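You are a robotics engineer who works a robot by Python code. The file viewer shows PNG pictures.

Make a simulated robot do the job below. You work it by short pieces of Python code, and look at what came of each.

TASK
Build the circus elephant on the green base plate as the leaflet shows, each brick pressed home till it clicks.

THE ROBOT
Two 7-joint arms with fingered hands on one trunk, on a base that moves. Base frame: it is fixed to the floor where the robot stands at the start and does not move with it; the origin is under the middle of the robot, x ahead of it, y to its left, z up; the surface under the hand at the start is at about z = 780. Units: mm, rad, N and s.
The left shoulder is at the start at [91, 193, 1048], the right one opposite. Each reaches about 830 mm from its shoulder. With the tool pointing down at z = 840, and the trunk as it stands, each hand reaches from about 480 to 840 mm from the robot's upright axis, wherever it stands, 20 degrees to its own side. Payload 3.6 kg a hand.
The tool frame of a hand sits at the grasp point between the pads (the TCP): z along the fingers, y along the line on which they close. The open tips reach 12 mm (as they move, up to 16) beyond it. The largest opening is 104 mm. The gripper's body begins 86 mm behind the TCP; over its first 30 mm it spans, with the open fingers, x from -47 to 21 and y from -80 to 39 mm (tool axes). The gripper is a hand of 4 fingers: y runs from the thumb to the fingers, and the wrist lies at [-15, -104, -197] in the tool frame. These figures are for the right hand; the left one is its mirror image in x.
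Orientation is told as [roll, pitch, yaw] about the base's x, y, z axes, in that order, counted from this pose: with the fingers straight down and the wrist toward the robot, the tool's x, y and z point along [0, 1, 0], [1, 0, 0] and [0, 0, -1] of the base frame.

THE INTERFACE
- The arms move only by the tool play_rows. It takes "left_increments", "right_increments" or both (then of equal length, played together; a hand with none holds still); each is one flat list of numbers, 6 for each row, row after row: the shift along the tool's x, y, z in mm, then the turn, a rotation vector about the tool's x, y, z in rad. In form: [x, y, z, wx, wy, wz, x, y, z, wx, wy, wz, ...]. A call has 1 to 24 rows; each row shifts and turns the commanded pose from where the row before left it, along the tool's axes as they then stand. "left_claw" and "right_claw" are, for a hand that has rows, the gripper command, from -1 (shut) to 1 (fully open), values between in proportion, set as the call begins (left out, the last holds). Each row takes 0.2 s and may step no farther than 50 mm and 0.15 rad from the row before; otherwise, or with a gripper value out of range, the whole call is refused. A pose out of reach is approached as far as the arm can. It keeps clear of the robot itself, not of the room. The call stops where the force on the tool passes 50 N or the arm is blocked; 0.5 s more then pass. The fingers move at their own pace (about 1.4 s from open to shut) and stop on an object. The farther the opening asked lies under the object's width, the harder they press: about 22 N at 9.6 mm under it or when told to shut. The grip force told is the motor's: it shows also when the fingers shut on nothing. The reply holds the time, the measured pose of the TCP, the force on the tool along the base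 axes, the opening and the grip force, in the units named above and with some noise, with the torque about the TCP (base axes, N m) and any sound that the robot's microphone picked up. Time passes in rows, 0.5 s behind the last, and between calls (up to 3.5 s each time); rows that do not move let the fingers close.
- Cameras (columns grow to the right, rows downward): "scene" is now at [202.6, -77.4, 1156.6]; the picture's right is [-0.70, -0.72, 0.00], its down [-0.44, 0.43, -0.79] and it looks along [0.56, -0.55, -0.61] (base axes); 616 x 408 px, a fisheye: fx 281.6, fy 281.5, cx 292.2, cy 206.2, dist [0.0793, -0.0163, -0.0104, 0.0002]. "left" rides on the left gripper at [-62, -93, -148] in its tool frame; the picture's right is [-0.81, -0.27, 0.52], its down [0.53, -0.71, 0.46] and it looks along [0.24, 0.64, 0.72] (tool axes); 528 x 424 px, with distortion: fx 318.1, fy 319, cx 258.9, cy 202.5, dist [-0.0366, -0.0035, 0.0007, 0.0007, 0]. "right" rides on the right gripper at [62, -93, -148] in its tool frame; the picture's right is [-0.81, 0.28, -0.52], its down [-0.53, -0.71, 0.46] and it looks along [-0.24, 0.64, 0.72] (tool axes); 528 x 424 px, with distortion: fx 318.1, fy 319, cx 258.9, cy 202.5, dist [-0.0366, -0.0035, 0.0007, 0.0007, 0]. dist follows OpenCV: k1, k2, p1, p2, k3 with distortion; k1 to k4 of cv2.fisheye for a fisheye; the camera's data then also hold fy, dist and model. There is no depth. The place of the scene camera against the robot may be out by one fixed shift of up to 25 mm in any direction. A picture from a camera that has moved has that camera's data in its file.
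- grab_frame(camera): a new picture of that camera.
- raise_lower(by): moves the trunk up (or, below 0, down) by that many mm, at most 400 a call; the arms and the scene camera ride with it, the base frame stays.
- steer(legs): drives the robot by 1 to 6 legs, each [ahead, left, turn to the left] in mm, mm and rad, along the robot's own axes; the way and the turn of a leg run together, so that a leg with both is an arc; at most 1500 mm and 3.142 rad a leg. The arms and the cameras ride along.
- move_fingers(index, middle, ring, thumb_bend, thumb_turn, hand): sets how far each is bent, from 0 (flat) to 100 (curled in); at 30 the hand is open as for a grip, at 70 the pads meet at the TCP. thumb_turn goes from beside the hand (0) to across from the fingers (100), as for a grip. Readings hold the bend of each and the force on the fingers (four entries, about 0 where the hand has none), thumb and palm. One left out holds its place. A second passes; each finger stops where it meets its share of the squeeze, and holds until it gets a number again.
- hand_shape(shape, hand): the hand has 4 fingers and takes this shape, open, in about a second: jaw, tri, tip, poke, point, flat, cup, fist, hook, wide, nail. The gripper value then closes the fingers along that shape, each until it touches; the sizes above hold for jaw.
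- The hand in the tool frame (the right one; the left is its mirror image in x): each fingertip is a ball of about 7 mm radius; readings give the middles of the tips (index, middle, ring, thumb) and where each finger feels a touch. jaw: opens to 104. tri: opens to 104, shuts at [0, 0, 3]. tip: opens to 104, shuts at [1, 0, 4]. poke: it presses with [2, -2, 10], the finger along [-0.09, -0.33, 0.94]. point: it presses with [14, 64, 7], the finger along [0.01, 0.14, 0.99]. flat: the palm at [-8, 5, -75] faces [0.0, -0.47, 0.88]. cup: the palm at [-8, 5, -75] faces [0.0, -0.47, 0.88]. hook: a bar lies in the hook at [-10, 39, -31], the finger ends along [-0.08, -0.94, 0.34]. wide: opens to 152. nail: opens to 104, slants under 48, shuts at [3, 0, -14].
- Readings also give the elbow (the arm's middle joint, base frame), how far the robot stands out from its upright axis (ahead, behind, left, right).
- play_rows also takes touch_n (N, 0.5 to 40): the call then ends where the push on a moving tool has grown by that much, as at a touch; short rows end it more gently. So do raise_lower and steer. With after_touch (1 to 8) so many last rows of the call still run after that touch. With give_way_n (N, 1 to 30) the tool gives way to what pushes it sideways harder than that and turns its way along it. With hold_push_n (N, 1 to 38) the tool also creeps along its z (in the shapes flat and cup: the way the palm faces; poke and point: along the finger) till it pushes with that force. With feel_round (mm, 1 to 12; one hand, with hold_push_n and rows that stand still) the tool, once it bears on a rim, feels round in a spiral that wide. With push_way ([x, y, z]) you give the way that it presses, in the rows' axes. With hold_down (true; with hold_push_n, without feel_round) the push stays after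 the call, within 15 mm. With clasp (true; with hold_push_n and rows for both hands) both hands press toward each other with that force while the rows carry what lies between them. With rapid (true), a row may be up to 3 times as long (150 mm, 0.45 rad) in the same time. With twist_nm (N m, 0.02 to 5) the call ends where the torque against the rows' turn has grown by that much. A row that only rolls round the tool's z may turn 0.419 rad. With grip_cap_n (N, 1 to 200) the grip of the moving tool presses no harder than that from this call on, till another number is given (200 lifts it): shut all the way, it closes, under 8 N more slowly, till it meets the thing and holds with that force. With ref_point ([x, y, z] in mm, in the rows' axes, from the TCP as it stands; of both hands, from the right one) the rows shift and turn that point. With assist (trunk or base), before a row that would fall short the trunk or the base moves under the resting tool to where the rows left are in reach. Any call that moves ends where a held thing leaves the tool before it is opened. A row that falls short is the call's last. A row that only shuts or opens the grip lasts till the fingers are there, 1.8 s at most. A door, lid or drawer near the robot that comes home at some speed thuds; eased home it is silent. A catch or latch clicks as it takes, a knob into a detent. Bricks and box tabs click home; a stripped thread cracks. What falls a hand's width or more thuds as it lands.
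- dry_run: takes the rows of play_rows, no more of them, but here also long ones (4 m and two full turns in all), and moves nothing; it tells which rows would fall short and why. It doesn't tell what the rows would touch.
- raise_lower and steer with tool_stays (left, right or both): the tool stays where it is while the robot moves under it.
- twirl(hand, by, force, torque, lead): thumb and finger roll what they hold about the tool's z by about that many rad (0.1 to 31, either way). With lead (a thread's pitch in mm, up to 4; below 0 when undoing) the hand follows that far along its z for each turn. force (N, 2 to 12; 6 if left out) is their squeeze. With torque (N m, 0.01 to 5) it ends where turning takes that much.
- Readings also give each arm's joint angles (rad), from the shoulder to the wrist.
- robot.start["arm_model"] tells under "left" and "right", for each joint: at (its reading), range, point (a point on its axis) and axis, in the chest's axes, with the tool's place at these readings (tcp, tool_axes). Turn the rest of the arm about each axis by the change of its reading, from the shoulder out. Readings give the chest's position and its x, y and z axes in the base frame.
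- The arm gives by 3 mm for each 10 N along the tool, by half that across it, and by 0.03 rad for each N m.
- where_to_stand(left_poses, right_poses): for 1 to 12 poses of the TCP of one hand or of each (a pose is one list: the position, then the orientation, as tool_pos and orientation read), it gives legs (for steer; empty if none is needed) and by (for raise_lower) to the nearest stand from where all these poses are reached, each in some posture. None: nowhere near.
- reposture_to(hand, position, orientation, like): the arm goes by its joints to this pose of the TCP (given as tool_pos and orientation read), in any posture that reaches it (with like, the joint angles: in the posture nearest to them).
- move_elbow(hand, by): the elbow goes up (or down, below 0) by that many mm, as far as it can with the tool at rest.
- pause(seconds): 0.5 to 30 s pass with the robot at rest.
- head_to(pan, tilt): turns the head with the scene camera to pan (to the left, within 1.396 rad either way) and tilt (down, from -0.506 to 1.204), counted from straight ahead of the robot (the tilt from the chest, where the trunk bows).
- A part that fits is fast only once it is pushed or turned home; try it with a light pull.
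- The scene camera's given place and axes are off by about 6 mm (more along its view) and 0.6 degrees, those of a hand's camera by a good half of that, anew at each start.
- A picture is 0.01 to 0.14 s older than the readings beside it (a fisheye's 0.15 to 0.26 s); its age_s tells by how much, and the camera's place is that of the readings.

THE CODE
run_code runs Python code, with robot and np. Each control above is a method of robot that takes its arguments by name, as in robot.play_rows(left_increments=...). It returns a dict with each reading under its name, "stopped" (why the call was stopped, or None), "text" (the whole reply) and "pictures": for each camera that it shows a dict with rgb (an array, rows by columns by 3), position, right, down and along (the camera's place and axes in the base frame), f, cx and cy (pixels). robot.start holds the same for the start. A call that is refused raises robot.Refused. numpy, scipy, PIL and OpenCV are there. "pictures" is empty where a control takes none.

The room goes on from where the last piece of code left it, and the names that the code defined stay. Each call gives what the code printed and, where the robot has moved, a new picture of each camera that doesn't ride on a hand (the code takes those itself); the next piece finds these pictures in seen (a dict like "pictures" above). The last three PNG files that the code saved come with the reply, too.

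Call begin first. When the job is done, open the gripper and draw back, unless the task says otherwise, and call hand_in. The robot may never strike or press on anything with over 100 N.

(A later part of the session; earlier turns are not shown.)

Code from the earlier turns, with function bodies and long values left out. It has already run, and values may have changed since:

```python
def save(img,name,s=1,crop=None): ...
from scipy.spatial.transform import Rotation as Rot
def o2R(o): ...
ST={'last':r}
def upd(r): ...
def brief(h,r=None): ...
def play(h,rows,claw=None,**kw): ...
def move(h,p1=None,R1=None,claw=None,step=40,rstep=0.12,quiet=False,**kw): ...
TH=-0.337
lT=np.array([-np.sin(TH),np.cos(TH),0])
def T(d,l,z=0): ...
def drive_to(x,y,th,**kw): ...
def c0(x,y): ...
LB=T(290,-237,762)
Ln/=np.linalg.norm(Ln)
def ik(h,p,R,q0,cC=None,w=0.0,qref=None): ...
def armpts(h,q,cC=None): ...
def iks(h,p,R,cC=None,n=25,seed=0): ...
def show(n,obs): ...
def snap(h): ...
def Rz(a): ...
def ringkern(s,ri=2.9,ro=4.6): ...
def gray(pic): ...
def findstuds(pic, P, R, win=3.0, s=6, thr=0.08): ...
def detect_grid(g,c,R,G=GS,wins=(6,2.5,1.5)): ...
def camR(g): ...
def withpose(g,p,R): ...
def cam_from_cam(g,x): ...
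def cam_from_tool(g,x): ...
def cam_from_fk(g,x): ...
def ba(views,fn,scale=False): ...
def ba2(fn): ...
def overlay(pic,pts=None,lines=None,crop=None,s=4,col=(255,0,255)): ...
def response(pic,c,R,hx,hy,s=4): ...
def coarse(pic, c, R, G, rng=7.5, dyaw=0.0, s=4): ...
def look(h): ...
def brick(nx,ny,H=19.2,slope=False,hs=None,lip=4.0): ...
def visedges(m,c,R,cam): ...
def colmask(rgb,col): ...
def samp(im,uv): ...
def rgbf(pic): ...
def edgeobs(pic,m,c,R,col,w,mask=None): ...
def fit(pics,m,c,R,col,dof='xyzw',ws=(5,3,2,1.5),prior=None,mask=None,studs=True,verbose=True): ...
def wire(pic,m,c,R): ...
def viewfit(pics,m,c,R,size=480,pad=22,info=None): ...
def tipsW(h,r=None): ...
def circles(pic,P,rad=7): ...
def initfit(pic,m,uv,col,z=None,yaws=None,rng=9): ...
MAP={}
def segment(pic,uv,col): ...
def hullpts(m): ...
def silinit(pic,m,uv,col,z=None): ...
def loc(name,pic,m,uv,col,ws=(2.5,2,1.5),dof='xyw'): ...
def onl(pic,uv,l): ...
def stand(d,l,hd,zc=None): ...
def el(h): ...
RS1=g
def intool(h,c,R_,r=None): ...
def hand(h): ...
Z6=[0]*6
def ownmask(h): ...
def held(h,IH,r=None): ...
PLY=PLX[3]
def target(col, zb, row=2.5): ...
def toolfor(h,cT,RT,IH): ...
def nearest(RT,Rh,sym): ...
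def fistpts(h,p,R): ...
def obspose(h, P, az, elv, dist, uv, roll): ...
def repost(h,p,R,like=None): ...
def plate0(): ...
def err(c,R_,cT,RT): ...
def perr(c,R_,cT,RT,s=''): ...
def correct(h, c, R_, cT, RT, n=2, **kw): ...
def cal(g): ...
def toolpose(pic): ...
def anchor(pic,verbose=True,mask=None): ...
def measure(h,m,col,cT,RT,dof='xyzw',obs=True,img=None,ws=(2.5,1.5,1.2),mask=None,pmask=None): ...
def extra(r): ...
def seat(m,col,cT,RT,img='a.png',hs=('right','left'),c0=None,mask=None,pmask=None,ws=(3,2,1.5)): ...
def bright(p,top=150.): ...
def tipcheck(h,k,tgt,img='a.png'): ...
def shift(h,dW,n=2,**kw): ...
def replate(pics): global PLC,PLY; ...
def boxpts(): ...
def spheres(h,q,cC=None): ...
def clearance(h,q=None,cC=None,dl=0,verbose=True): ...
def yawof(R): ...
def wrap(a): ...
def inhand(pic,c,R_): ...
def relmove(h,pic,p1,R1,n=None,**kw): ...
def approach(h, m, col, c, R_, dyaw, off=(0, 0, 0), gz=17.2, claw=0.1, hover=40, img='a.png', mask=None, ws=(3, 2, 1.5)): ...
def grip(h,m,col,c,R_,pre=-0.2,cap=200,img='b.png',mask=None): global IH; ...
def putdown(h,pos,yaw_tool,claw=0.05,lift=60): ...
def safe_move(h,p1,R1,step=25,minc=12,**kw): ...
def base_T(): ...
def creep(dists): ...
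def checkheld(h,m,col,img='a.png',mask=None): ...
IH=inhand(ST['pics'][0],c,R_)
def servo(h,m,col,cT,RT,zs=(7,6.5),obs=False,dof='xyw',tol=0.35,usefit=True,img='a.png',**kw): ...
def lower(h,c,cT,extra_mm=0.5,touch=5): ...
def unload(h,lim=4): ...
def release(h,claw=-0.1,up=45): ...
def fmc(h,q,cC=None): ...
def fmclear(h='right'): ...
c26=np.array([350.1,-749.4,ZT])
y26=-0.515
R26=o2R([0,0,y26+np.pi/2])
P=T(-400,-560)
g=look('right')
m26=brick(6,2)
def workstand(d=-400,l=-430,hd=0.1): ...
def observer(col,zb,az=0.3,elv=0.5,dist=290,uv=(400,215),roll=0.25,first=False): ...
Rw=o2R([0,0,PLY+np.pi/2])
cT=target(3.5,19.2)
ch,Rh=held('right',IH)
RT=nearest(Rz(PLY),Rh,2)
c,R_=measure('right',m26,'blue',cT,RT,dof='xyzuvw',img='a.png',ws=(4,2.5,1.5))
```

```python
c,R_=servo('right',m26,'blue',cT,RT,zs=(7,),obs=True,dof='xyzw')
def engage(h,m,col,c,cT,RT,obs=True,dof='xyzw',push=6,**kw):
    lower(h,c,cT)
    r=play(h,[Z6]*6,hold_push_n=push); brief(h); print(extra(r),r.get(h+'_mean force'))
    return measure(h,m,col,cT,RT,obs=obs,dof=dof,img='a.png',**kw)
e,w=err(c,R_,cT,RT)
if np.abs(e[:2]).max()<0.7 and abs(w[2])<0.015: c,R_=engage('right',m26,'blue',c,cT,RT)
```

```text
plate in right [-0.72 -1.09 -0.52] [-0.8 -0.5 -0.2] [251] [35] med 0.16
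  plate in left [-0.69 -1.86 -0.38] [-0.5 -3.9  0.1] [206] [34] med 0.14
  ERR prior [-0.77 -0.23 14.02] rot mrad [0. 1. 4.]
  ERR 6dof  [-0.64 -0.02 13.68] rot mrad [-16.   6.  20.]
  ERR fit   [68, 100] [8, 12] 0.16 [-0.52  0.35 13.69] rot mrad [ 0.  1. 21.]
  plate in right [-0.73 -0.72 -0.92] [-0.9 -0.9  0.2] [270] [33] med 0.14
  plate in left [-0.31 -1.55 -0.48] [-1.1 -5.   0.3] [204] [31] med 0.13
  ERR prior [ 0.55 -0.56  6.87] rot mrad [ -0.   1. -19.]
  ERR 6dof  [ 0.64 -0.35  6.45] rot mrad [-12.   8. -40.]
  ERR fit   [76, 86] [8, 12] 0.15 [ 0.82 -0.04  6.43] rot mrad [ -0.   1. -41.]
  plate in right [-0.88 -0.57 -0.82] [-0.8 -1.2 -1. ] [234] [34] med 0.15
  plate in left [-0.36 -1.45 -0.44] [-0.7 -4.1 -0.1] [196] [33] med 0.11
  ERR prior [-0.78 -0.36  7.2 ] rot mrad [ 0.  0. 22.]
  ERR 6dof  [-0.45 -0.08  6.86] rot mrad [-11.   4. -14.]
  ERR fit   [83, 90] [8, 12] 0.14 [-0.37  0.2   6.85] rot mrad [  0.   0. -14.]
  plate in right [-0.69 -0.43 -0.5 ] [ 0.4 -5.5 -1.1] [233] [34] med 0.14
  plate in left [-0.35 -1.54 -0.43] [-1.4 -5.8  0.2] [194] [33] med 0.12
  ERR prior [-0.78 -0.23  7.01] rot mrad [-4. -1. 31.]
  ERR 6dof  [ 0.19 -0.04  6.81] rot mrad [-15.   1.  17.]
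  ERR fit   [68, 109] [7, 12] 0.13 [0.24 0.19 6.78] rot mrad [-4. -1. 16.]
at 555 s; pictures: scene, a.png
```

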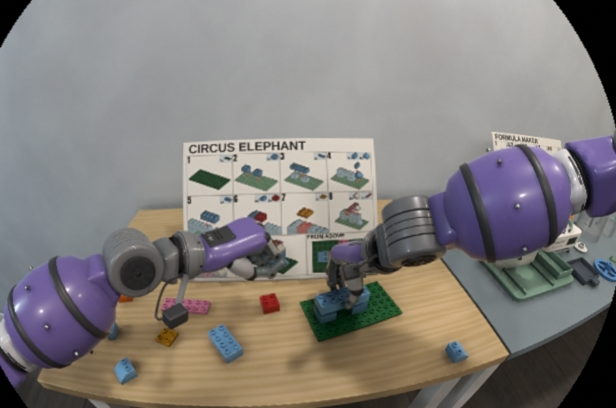

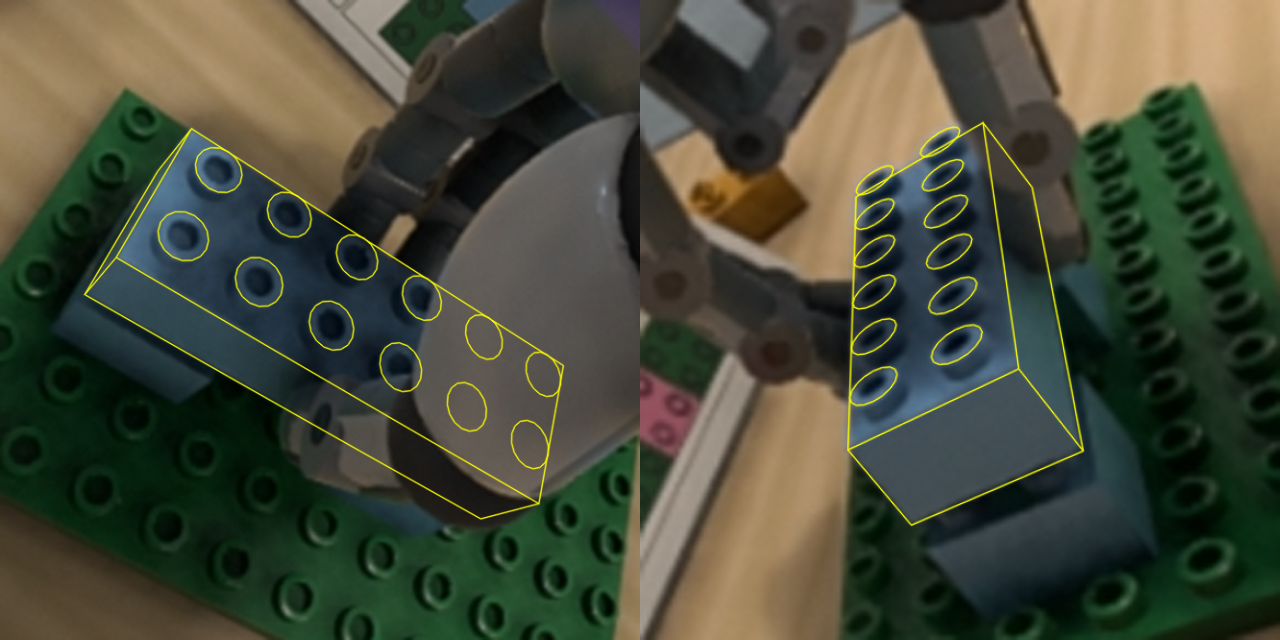

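```python
correct('right',c,R_@Rz(0.002),cT+[0,0,6.5],RT)
c,R_=engage('right',m26,'blue',cT+[0,0,6.5],cT,RT,dof='xyzuvw')
```

```text
right t 558.0 pos [450.6, -586.9, 825.3] o [0.001, 0.002, -0.104] F [0.0, 0.5, 1.1] M [0.01, -0.03, 0.03] w 23.3 g 22.2 stopped stopped in row 8 (right hand): the force on the tool changed by as much as was asked; the commanded pose now lies on the row's line, as far along as the tool got []
right t 559.5 pos [452.0, -587.3, 823.6] o [0.001, -0.002, -0.104] F [-1.2, -0.5, 5.9] M [-0.04, -0.02, -0.05] w 23.3 g 21.8 stopped None []
{'stopped': None, 'stops so far': 2} [-0.69, -0.63, 4.7]
  plate in right [-0.65 -0.23 -1.25] [ 1.  -0.2 -1.5] [227] [32] med 0.10
  plate in left [-0.07 -1.26 -0.54] [-0.9 -3.8 -0.2] [237] [31] med 0.13
  ERR prior [-1.24 -0.41  3.71] rot mrad [ 5. -1. 23.]
  ERR 6dof  [-0.15 -0.37  4.11] rot mrad [-1.  8. 14.]
  ERR fit   [83, 100] [7, 12] 0.15 [-0.15 -0.37  4.11] rot mrad [-1.  8. 14.]
at 560 s; pictures: scene, a.png
```

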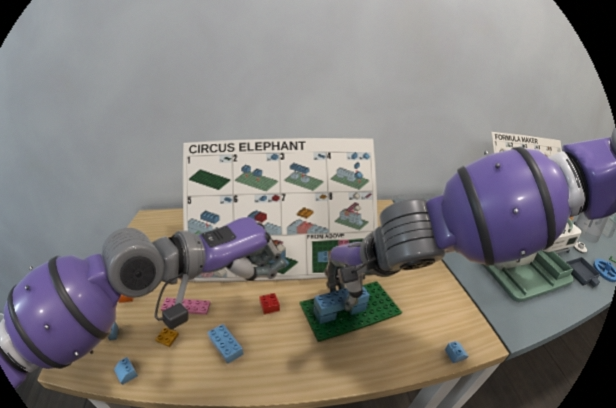

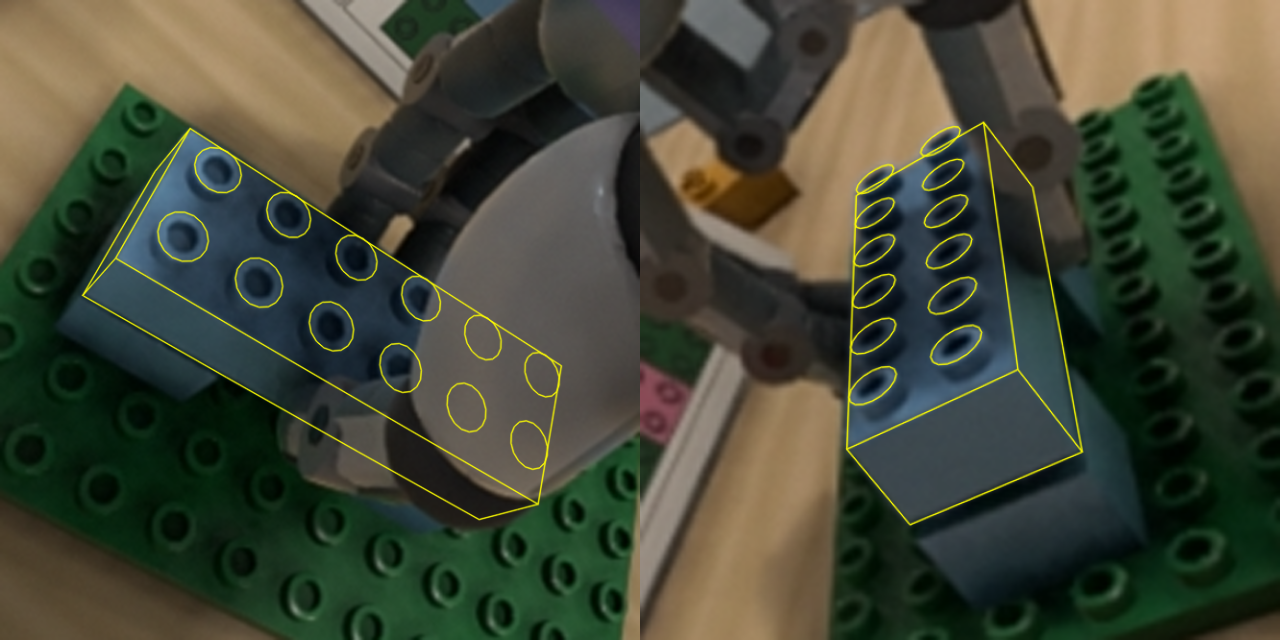

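```python
shift('right',[0,0,2.0]); 
correct('right',c,R_,np.r_[cT[:2],c[2]],Rz(-0.014)@R_); brief('right')
r=play('right',[Z6]*8,hold_push_n=7); brief('right'); print(extra(r),r.get('right_mean force'))
c,R_=measure('right',m26,'blue',cT,RT,dof='xyzuvw',img='a.png')
```

```text
right t 561.0 pos [452.0, -587.3, 823.5] o [0.001, -0.003, -0.12] F [0.0, 0.3, 1.9] M [0.02, 0.02, 0.02] w 23.3 g 22.3 stopped None []
right t 562.8 pos [452.2, -585.9, 823.7] o [0.001, -0.005, -0.12] F [-1.4, -1.6, 6.5] M [0.01, 0.0, 0.01] w 23.6 g 21.6 stopped None []
{'stopped': None, 'stops so far': 2} [-0.92, -0.96, 6.14]
  plate in right [-0.1   0.15  0.06] [-0.4 -2.1  2.4] [250] [32] med 0.13
  plate in left [-0.46 -1.04 -0.38] [-0.3 -2.4  2.5] [221] [30] med 0.12
  ERR prior [-1.41  0.11  2.97] rot mrad [5. 0. 4.]
  ERR 6dof  [-0.05  0.25  3.29] rot mrad [-6.  2.  3.]
  ERR fit   [63, 113] [7, 10] 0.13 [-0.05  0.25  3.29] rot mrad [-6.  2.  3.]
at 563 s; pictures: scene, a.png
```

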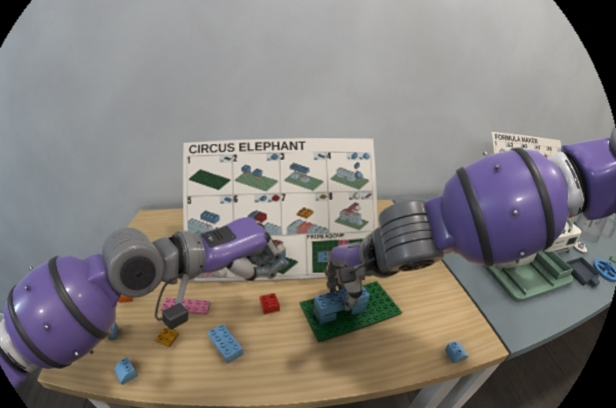

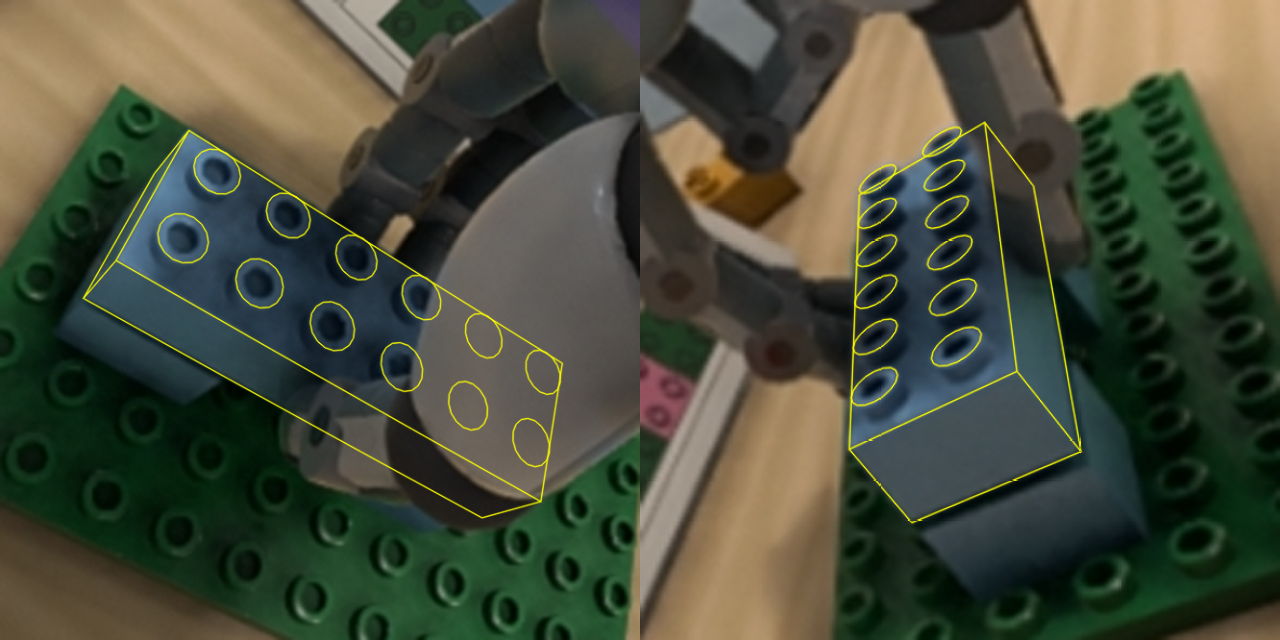

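```python
def press(h,F,n=14,back=0.9):
    r=play(h,[[0,-back/6,0,0,0,0]]*6+[Z6]*(n-6),hold_push_n=F); brief(h); print(extra(r),r.get(h+'_mean force'),r.get(h+'_touch')); hand(h); return r
r=press('right',28)
c,R_=measure('right',m26,'blue',cT,RT,dof='xyzuvw',img='a.png',ws=(4,2.5,1.5))
```

```text
right t 566.3 pos [453.3, -584.1, 817.0] o [0.003, -0.015, -0.119] F [-2.8, -2.6, 27.9] M [-0.02, 0.12, -0.06] w 26.2 g 21.9 stopped None [('heard', 'click')]
{'stopped': None, 'heard': 'click', 'stops so far': 2} [-2.71, -2.19, 26.87] [[8.3, 14.7, 3.7], [-9.8, 14.2, 2.1], None, [-0.8, -17.8, 2.5]]
   w 26.2 g 21.9 tips [[7.9, 17.9, 2.9], [-10.4, 18.1, 0.8], [-25.0, -3.5, -66.3], [-1.3, -23.1, 3.0]] ff [11.0, 12.4, 0.0, 0.0, 26.1, 0.0] F [-2.8, -2.6, 27.9] None
  plate in right [-0.25  0.74  0.11] [ 0.1 -0.6  1.7] [244] [32] med 0.10
  plate in left [-0.67 -1.26 -0.15] [-0.9 -2.7  2.1] [214] [29] med 0.12
  ERR prior [-2.03  1.57 -4.03] rot mrad [17.  1.  5.]
  ERR 6dof  [-1.2  -0.68 -2.72] rot mrad [-84. -43. -35.]
  ERR fit   [52, 88] [0, 1] 0.18 [-1.2  -0.68 -2.72] rot mrad [-84. -43. -35.]
at 567 s; pictures: scene, a.png
```

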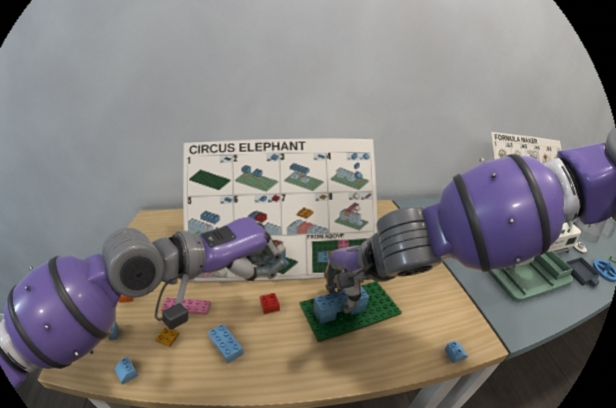

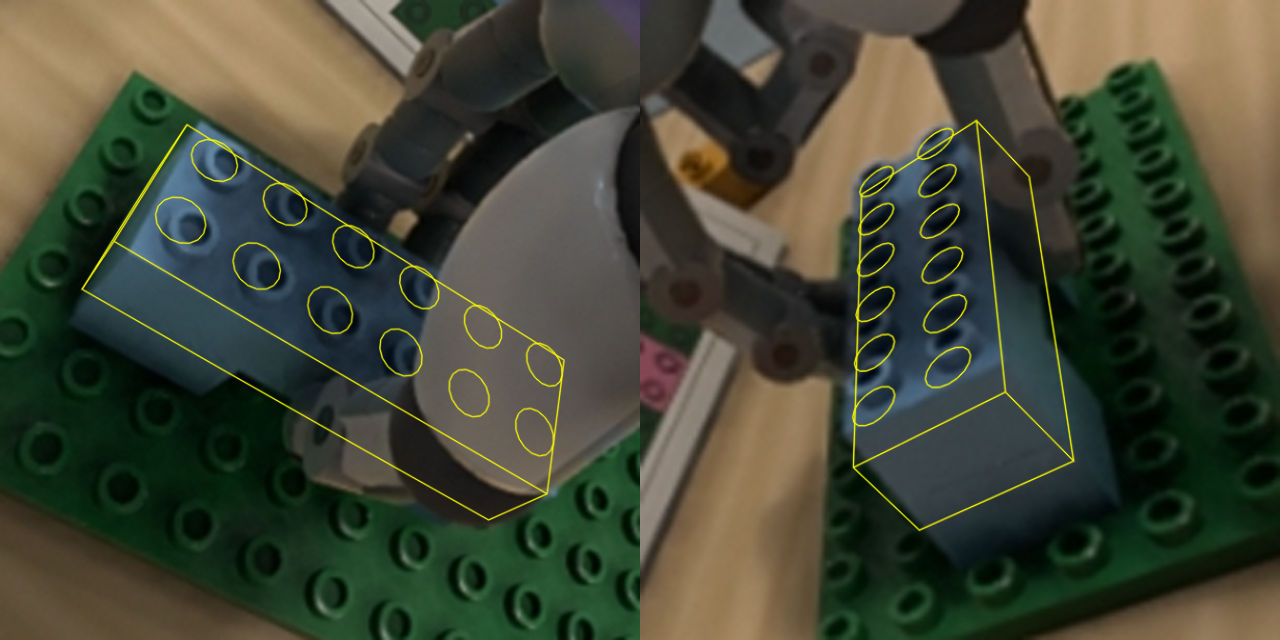

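```python
release('right',up=35); shift('right',Rz(PLY)@[35,0,15],n=3)
c,R_=seat(m26,'blue',cT,RT,c0=cT); replate(ST['pics'])
```

```text
unload [2.4, -3.1, 14.1] None
    unload [3.0, -0.6, 8.4] None
    unload [1.9, -0.3, 8.6] None
    unload [-1.0, 1.8, 3.7] None
   w 47.0 g 0.2 tips [[9.2, 30.4, 3.3], [-8.9, 31.1, 5.4], [-24.7, -6.7, -56.2], [0.1, -32.1, 2.8]] ff [0.1, 0.1, 0.0, 0.1, 0.0, 0.1] F [-0.3, 0.2, 0.5] None
{'stopped': None, 'stops so far': 2}
  plate in right [-1.19  0.05 -0.23] [0.9 0.7 6.9] [329] [38] med 0.09
  plate in left [-1.95 -1.1  -0.74] [0.2 0.2 6.1] [279] [31] med 0.14
  ERR seat [110, 149] [12, 12] 0.13 [-0.07  0.24  0.22] rot mrad [ 8.  0. -1.]
plate now [ 446.48 -610.95  788.72] [ 178.02 -570.16  788.72] -1.6856 moved [ 6.28 -0.44  0.  ]
at 575 s; pictures: scene, a.png
```

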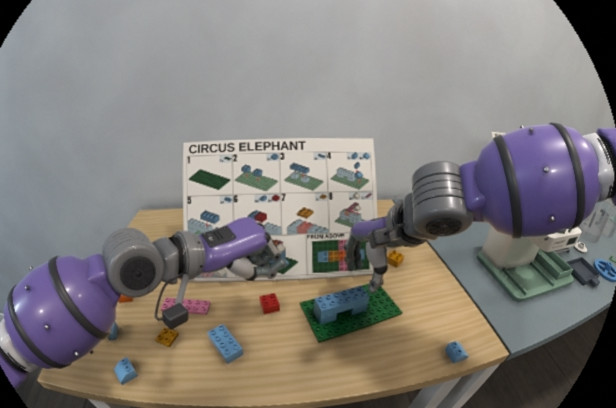

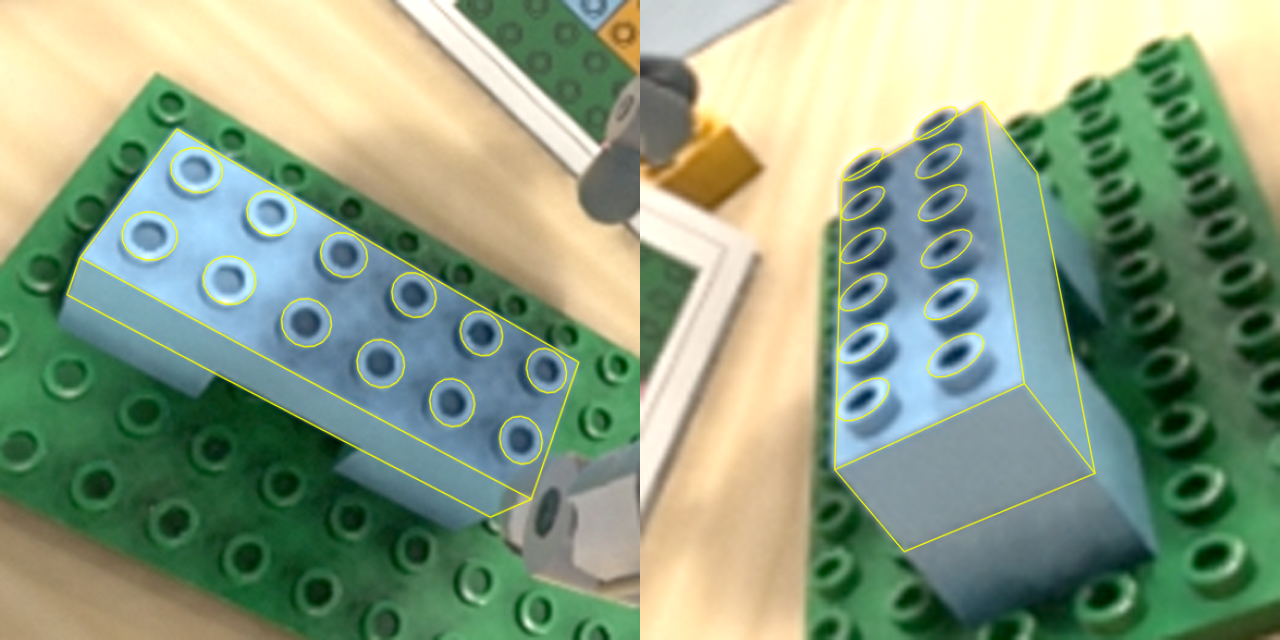

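```python
cA,yA=MAP['slopeA']
move('right',T(100,-700,880),quiet=True)
move('right',cA+[0,0,75]+Rz(yA)@[15,0,0],o2R([0,0,yA+np.pi/2]),claw=0.05); el('right'); fmclear()
g=look('right')
for lip in(3.2,4,4.8,5.6,6.4):
    m=brick(2,2,slope=True,lip=lip); c,R_,info=fit([g],m,cA,Rz(yA),'blue',dof='xyzw',ws=(4,2.5,1.5),mask=ownmask('right'))
for lip in(3.2,4,4.8,5.6,6.4):
    m=brick(2,2,slope=True,lip=lip); fit([RS1],m,MAP['white'][0],Rz(MAP['white'][1]),'white',dof='xyzw',ws=(2.5,1.5))
save(viewfit([bright(g)],brick(2,2,slope=True,lip=4.8),c,R_,size=600),'a.png')
```

```text
right t 576.9 pos [257.8, -731.8, 850.5] o [-0.003, -0.002, -0.279] F [0.1, -0.3, -1.0] M [0.01, 0.03, 0.02] w 53.4 g 0.1 stopped None []
   tcp [  39.91 -746.6   850.5 ] elbow [-296.31 -901.7   949.3 ] wrist [ -63.56 -766.62 1048.2 ] q [0.106, 1.138, 0.707, 2.379, 1.072, -1.396, 0.538]
   formula maker (151, 'ring')
fit [ 263.18 -714.52  782.16] rpy [0.0, 0.0, -1.846] [124] [2] med 0.15 sd [0.29 0.23 0.78 0.09]
fit [ 263.77 -714.91  780.39] rpy [0.0, 0.0, -1.843] [127] [2] med 0.15 sd [0.3  0.23 0.83 0.1 ]
fit [ 264.14 -715.16  779.29] rpy [0.0, 0.0, -1.842] [132] [2] med 0.14 sd [0.26 0.2  0.68 0.09]
fit [ 264.65 -715.49  777.85] rpy [0.0, 0.0, -1.843] [142] [2] med 0.11 sd [0.23 0.19 0.62 0.08]
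fit [ 264.95 -715.67  776.9 ] rpy [0.0, 0.0, -1.846] [144] [2] med 0.08 sd [0.21 0.17 0.55 0.08]
fit [ 582.1  -822.29  778.41] rpy [0.0, 0.0, -0.271] [106] [2] med 0.15 sd [0.16 0.31 0.96 0.11]
fit [ 582.16 -822.09  777.78] rpy [0.0, 0.0, -0.272] [113] [2] med 0.12 sd [0.15 0.29 0.88 0.1 ]
fit [ 582.19 -821.94  777.32] rpy [0.0, 0.0, -0.273] [119] [2] med 0.09 sd [0.14 0.27 0.82 0.09]
fit [ 582.23 -821.77  776.79] rpy [0.0, 0.0, -0.274] [117] [2] med 0.08 sd [0.14 0.27 0.81 0.08]
fit [ 582.27 -821.63  776.29] rpy [0.0, 0.0, -0.275] [116] [2] med 0.08 sd [0.15 0.28 0.82 0.08]
at 577 s; pictures: scene, a.png
```

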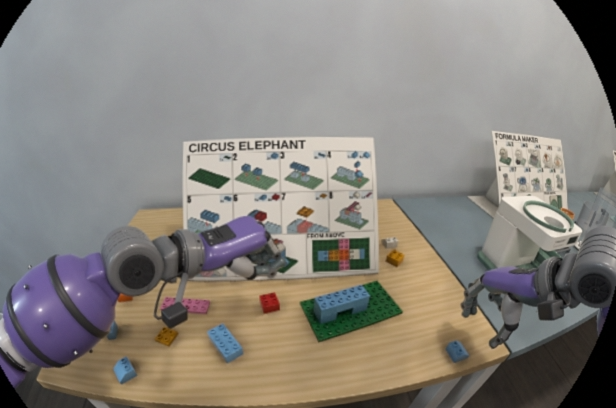

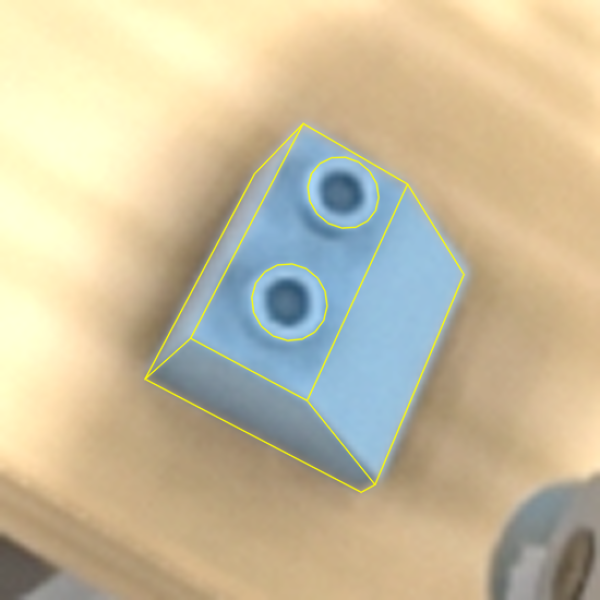

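```python
msl=brick(2,2,slope=True,lip=6.2)
c,R_,info=fit([g],msl,cA,Rz(yA),'blue',dof='xyw',ws=(4,2.5,1.5),mask=ownmask('right'))
c,R_=approach('right',msl,'blue',c,R_,np.pi/2,off=(-5.7,0,0),gz=18.8,claw=0.05)
c,R_=grip('right',msl,'blue',c,R_)
shift('right',[0,0,20],n=4); hand('right'); checkheld('right',msl,'blue',img='c.png')
```

```text
fit [ 264.56 -715.36  778.  ] rpy [0.0, 0.0, -1.844] [137] [2] med 0.08 sd [0.06 0.05 0.08]
fit [ 264.23 -715.28  778.  ] rpy [0.0, 0.0, -1.848] [96] [2] med 0.09 sd [0.09 0.07 0.11]
fit [ 264.21 -715.5   778.  ] rpy [0.0, 0.0, -1.847] [91] [2] med 0.09 sd [0.09 0.07 0.1 ]
fit [ 263.73 -714.63  778.  ] rpy [0.0, 0.0, -1.853] [81] [2] med 0.12 sd [0.11 0.08 0.11]
  in tool [-5.8  -1.19 18.78] yaw err -0.004 None [-0.7, -0.3, 0.3]
   w 29.5 g 4.6 tips [[7.9, 21.1, 3.9], [-8.8, 20.3, 4.4], [-24.9, -7.2, -56.1], [0.0, -23.8, 2.5]] ff [0.7, 1.8, 0.1, 0.0, 2.5, 0.1] F [-0.3, -0.9, 1.3] None
   w 25.8 g 21.8 tips [[7.2, 20.3, 3.6], [-8.8, 18.7, 3.6], [-24.9, -5.9, -63.8], [0.0, -21.3, 3.2]] ff [9.6, 10.9, 0.0, 0.0, 21.0, 0.0] F [-0.1, 0.2, 1.4] None
fit [ 263.28 -715.42  778.  ] rpy [0.0, 0.0, -1.908] [76] [2] med 0.07 sd [0.11 0.08 0.09]
  IH [-5.93 -0.92 19.2 ] [-3.14  0.   -3.08] [[8.2, 16.0, 3.7], [-9.4, 14.8, 3.9], None, [-0.4, -16.3, 2.7]]
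   w 24.4 g 22.1 tips [[7.2, 20.3, 3.6], [-8.8, 18.7, 3.6], [-24.9, -4.5, -66.0], [-0.2, -21.0, 2.5]] ff [9.2, 10.6, 0.0, 0.0, 19.8, 0.0] F [-0.3, 0.2, -0.3] None
  shift in tool [-1.42  1.38  2.95] rot mrad [ 12.   9. -10.] [76] [2] [[7.9, 17.0, 3.8], [-10.2, 15.1, 4.1], None, [-1.0, -16.2, 1.9]]
at 587 s; pictures: scene, a.png, b.png, c.png
```

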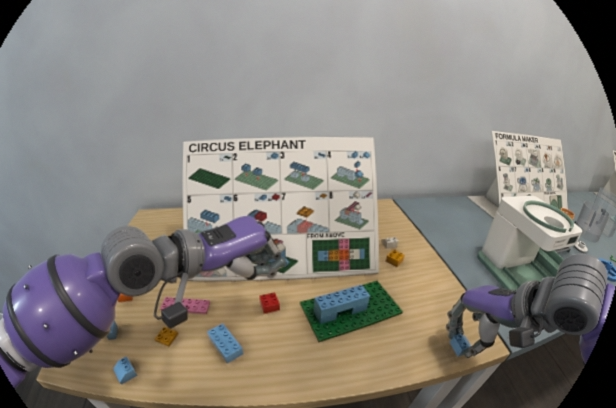

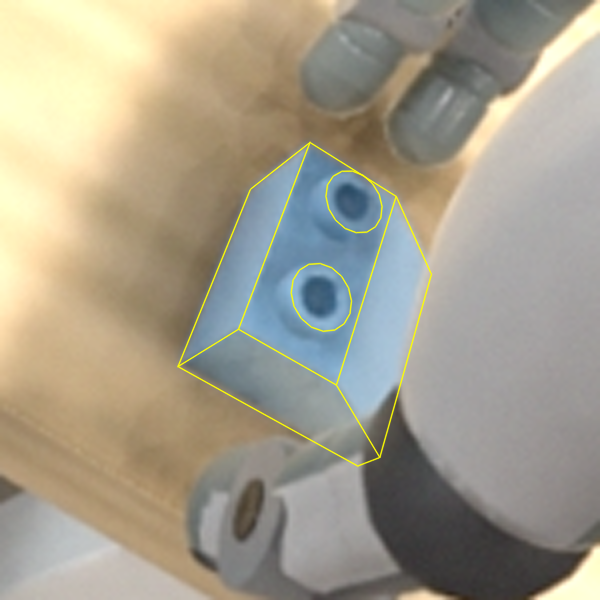

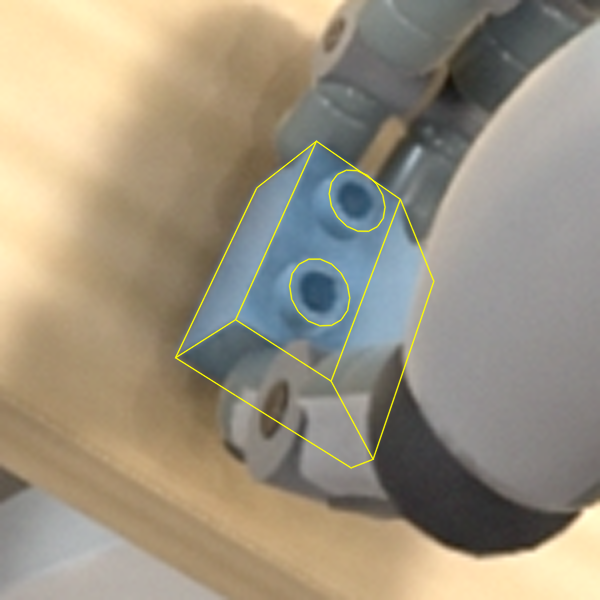

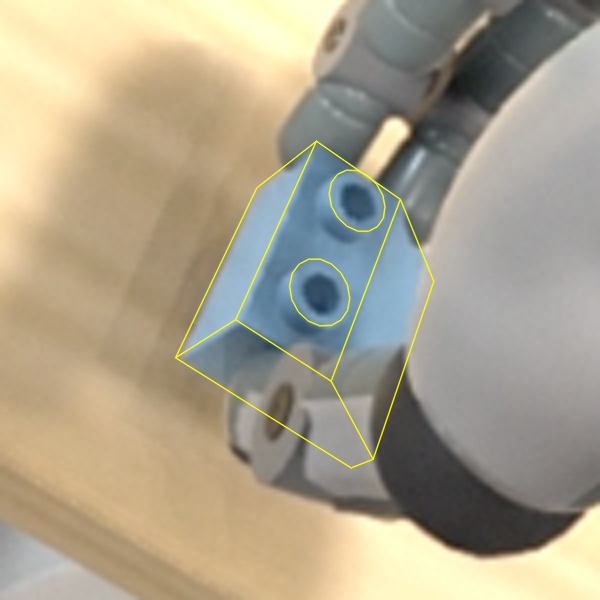

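```python
shift('right',[0,0,50],n=3)
cT=target(8.5,0); RT=Rz(PLY)
move('right',*toolfor('right',cT+[0,0,75],RT,IH),quiet=True)
move('right',*toolfor('right',cT+[0,0,45],RT,IH),step=15); el('right')
observer(7.5,45)
c,R_=measure('right',msl,'blue',cT,RT,dof='xyzw',img='a.png',ws=(4,2.5,1.5))
save(np.hstack([p['rgb'] for p in ST['pics']]),'b.png',1.4)
```

```text
right t 590.3 pos [439.3, -661.1, 849.2] o [0.004, -0.004, -0.053] F [0.3, 0.2, -0.5] M [0.01, -0.01, 0.0] w 24.7 g 22.2 stopped None []
   tcp [ 187.83 -619.86  849.2 ] elbow [-108.35 -833.62 1172.6 ] wrist [  90.43 -663.08 1045.5 ] q [-0.236, 2.203, 0.56, 1.936, 1.264, -0.59, 0.946]
   tcp [ 204.43 -489.12  907.7 ] elbow [ -73.39 -100.2   941.7 ] wrist [ 101.29 -317.75 1012.06] q [1.726, 0.407, -1.108, 1.66, 1.129, -0.604, -0.077]
  plate in right [ 0.54 -0.16 -0.5 ] [2.9 0.1 1.1] [264] [38] med 0.12
  plate in left [ 0.19 -0.33 -0.87] [-1.  -4.5  0.2] [285] [39] med 0.14
  ERR prior [ 0.51 -2.33 45.89] rot mrad [ 4. -4.  3.]
  ERR 6dof  [ 1.67 -2.41 46.34] rot mrad [-5. -6. 36.]
  ERR fit   [69, 68] [2, 1] 0.15 [ 1.63 -2.15 46.27] rot mrad [ 4. -4. 40.]
at 593 s; pictures: scene, a.png, b.png
```

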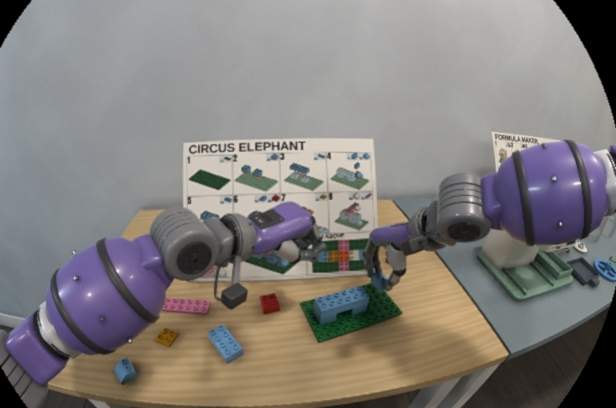

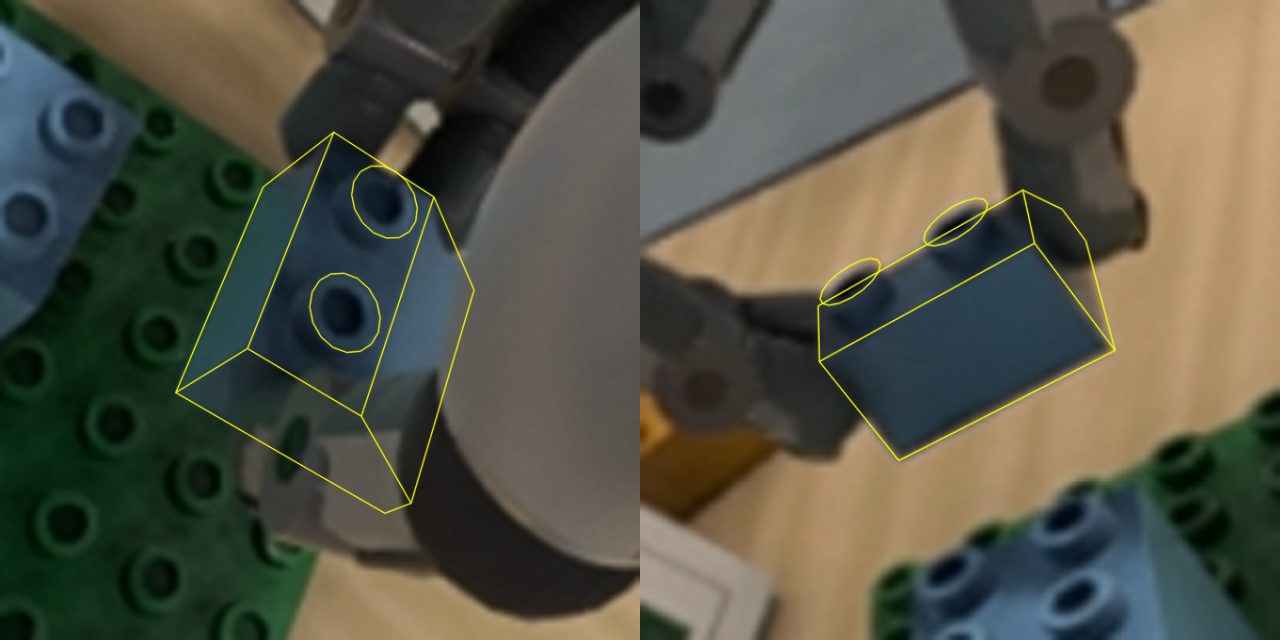

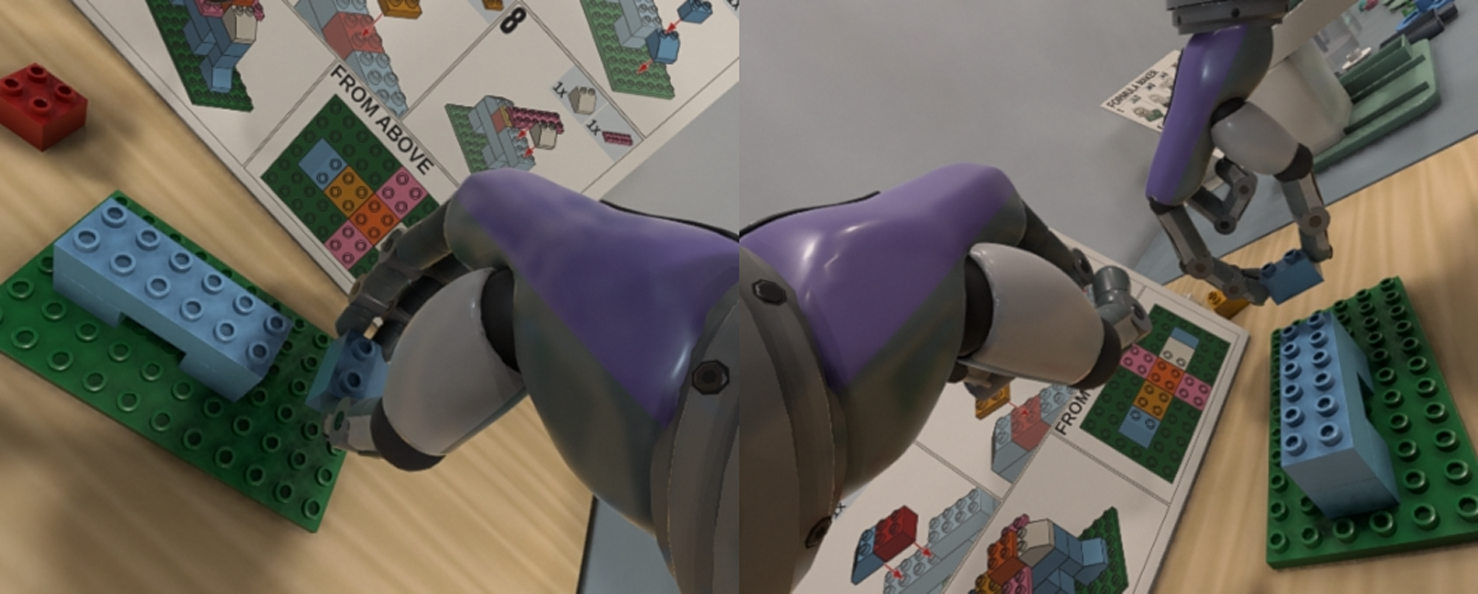

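```python
IH=inhand(ST['pics'][0],c,R_); print(IH[0])
def servo(h,m,col,cT,RT,zs=(14,7),obs=False,dof='xyw',tol=0.4,wtol=0.02,img='a.png',nmax=3,**kw):
    global IH
    for i in range(len(zs)+nmax):
        c,R_=measure(h,m,col,cT,RT,obs=obs,dof=dof,img=img,**kw)
        e,w=err(c,R_,cT,RT); ih=inhand(ST['pics'][0],c,R_)
        if np.linalg.norm(ih[0]-IH[0])<2.5:
            IH=((IH[0]+ih[0])/2,Rot.from_matrix([IH[1],ih[1]]).mean().as_matrix())
        if i>=len(zs) and np.abs(e[:2]).max()<tol and abs(w[2])<wtol: break
        if i==len(zs)+nmax-1: break
        p_,Rt=toolpose(ST['pics'][0]); cm,Rm=p_+Rt@IH[0],Rt@IH[1]
        r=correct(h,(cm+c)/2,Rm,cT+[0,0,zs[min(i,len(zs)-1)]],RT,touch_n=4)
        if r['stopped']: print(r['stopped']); break
    return c,R_
c,R_=servo('right',msl,'blue',cT,RT,zs=(20,7))
e,w=err(c,R_,cT,RT)
if np.abs(e[:2]).max()<0.7 and abs(w[2])<0.03: c,R_=engage('right',msl,'blue',c,cT,RT,obs=False,dof='xyw')
```

```text
[-7.07 -0.8  18.82]
  plate in right [ 0.56 -0.14 -0.46] [2.7 0.2 1.3] [260] [39] med 0.12
  ERR prior [ 1.71 -2.18 46.22] rot mrad [ 4. -3. 40.]
  ERR 6dof  [ 1.91 -1.52 44.36] rot mrad [ 2.  1. 30.]
  ERR fit   [74] [2] 0.09 [ 1.39 -2.52 46.22] rot mrad [ 4. -4. 30.]
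  plate in right [ 0.74  0.   -0.79] [0.2 1.  0.5] [269] [24] med 0.09
  ERR prior [-1.84  1.16 19.71] rot mrad [-1.  6. -1.]
  ERR 6dof  [-1.66  1.98 18.46] rot mrad [10.  8. -1.]
  ERR fit   [68] [2] 0.07 [-2.05  0.95 19.71] rot mrad [-1.  6. -4.]
  plate in right [0.23 0.69 0.13] [ 0.5 -4.3  0.3] [260] [22] med 0.10
  ERR prior [ 0.76 -1.2   6.72] rot mrad [-9. -2. -2.]
  ERR 6dof  [ 0.97 -0.8   5.92] rot mrad [-6. -3. -8.]
  ERR fit   [68] [2] 0.06 [ 0.68 -1.38  6.72] rot mrad [-9. -2. -8.]
  plate in right [ 0.25  1.01 -0.59] [ 0.2 -4.2  0.7] [249] [23] med 0.12
  ERR prior [-0.07  0.45  7.66] rot mrad [ 2.  4. -5.]
  ERR 6dof  [0.07 1.38 6.37] rot mrad [14. -4. -9.]
  ERR fit   [65] [2] 0.08 [-0.44  0.29  7.66] rot mrad [  2.   4. -13.]
  plate in right [-0.02  0.6  -0.56] [ 1.4 -2.2  0.7] [258] [22] med 0.14
  ERR prior [-0.27 -0.98  6.92] rot mrad [ 3. -2.  8.]
  ERR 6dof  [-0.01 -0.18  5.91] rot mrad [ 13. -12.  10.]
  ERR fit   [66] [2] 0.09 [-0.48 -1.07  6.92] rot mrad [ 3. -2.  5.]
at 599 s; pictures: scene, a.png
```

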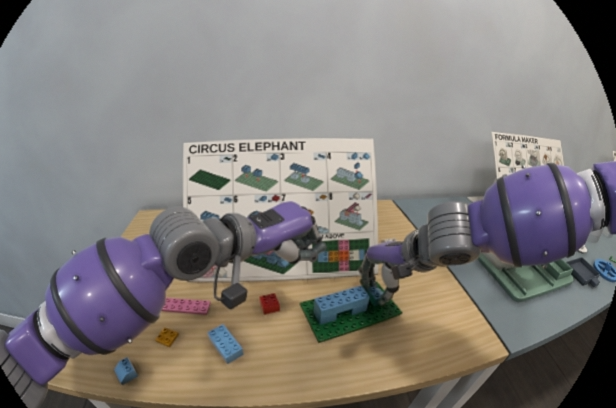

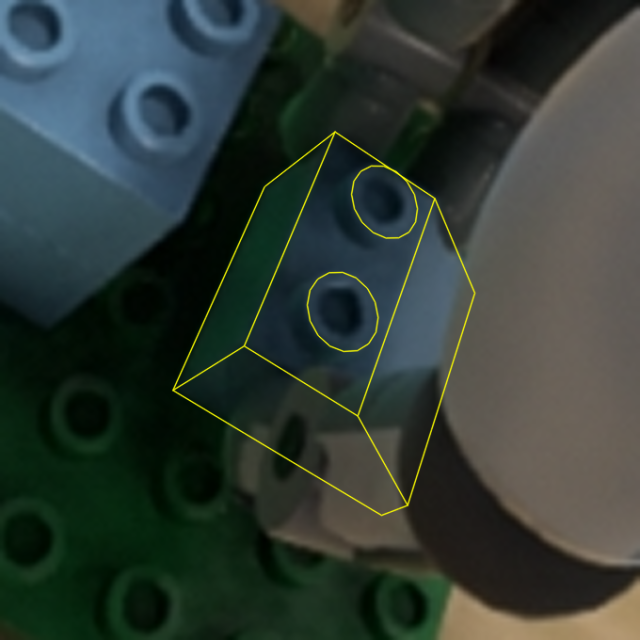

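```python
def fine(h,m,col,c,R_,cT,RT,z=6.5,obs=False,dof='xyw',tol=0.4,n=4,**kw):
    for i in range(n):
        e,w=err(c,R_,cT,RT)
        if np.abs(e[:2]).max()<tol: break
        d=cT+[0,0,z]-c; d[2]=0 if abs(d[2])<0.7 else d[2]
        shift(h,d*0.85,n=2)
        c,R_=measure(h,m,col,cT,RT,obs=obs,dof=dof,img='a.png',**kw)
    return c,R_
c,R_=fine('right',msl,'blue',c,R_,cT,RT)
e,w=err(c,R_,cT,RT)
if np.abs(e[:2]).max()<0.7 and abs(w[2])<0.03: c,R_=engage('right',msl,'blue',c,cT,RT,obs=False,dof='xyw')
```

```text
plate in right [-0.16  0.27 -0.1 ] [ 0.2 -4.  -0. ] [252] [24] med 0.15
  ERR prior [-0.11 -0.08  6.75] rot mrad [ 1. -2.  7.]
  ERR 6dof  [0.3  0.92 5.47] rot mrad [11. -9.  8.]
  ERR fit   [63] [2] 0.07 [-0.21 -0.13  6.75] rot mrad [ 1. -2.  6.]
right t 603.1 pos [443.5, -659.6, 806.3] o [0.001, -0.005, -0.072] F [0.0, -0.2, 0.4] M [0.01, 0.0, 0.01] w 24.7 g 21.5 stopped stopped in row 9 (right hand): the force on the tool changed by as much as was asked; the commanded pose now lies on the row's line, as far along as the tool got []
right t 604.4 pos [443.6, -659.5, 805.8] o [0.003, -0.008, -0.07] F [-0.6, -1.5, 5.8] M [-0.03, 0.01, 0.01] w 24.8 g 21.8 stopped None []
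{'stopped': None, 'stops so far': 2} [-0.98, -0.84, 4.87]
  plate in right [ 0.78  0.6  -0.06] [ -1.9 -11.4   3.1] [253] [22] med 0.14
  ERR prior [-0.45  0.25  2.56] rot mrad [-4. -1.  5.]
  ERR 6dof  [0.49 0.68 1.92] rot mrad [  7. -36.   3.]
  ERR fit   [47] [2] 0.07 [-0.57 -0.35  2.56] rot mrad [ -4.  -1. -25.]
at 605 s; pictures: scene, a.png
```

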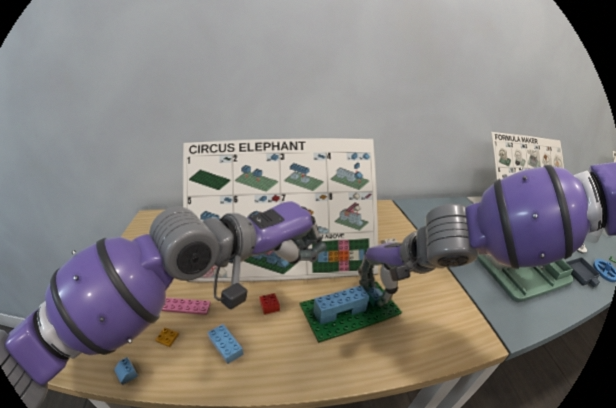

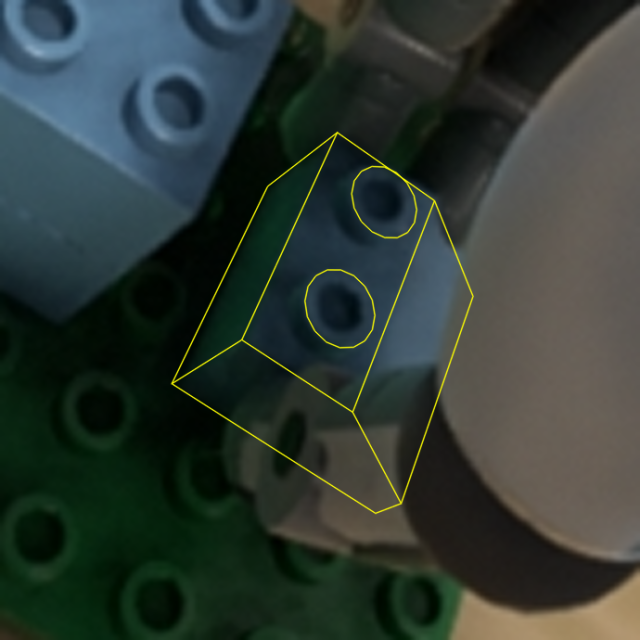

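```python
r=press('right',22)
g=look('right'); save(overlay(bright(g),crop=(170,180,330,340),s=4),'a.png')
```

```text
right t 607.9 pos [443.2, -659.7, 802.9] o [0.004, -0.01, -0.075] F [-3.3, -3.1, 22.4] M [0.01, 0.2, -0.03] w 26.6 g 21.7 stopped None []
{'stopped': None, 'stops so far': 2} [-2.99, -3.39, 21.64] [[8.0, 14.8, 4.4], [-8.9, 14.3, 2.8], None, [0.1, -17.9, 3.6]]
   w 26.6 g 21.7 tips [[8.0, 18.8, 3.1], [-9.0, 18.2, 3.3], [-24.9, -4.5, -66.0], [-0.4, -22.3, 2.0]] ff [9.8, 11.9, 0.0, 0.0, 27.7, 0.1] F [-3.3, -3.1, 22.4] None
at 608 s; pictures: scene, a.png
```

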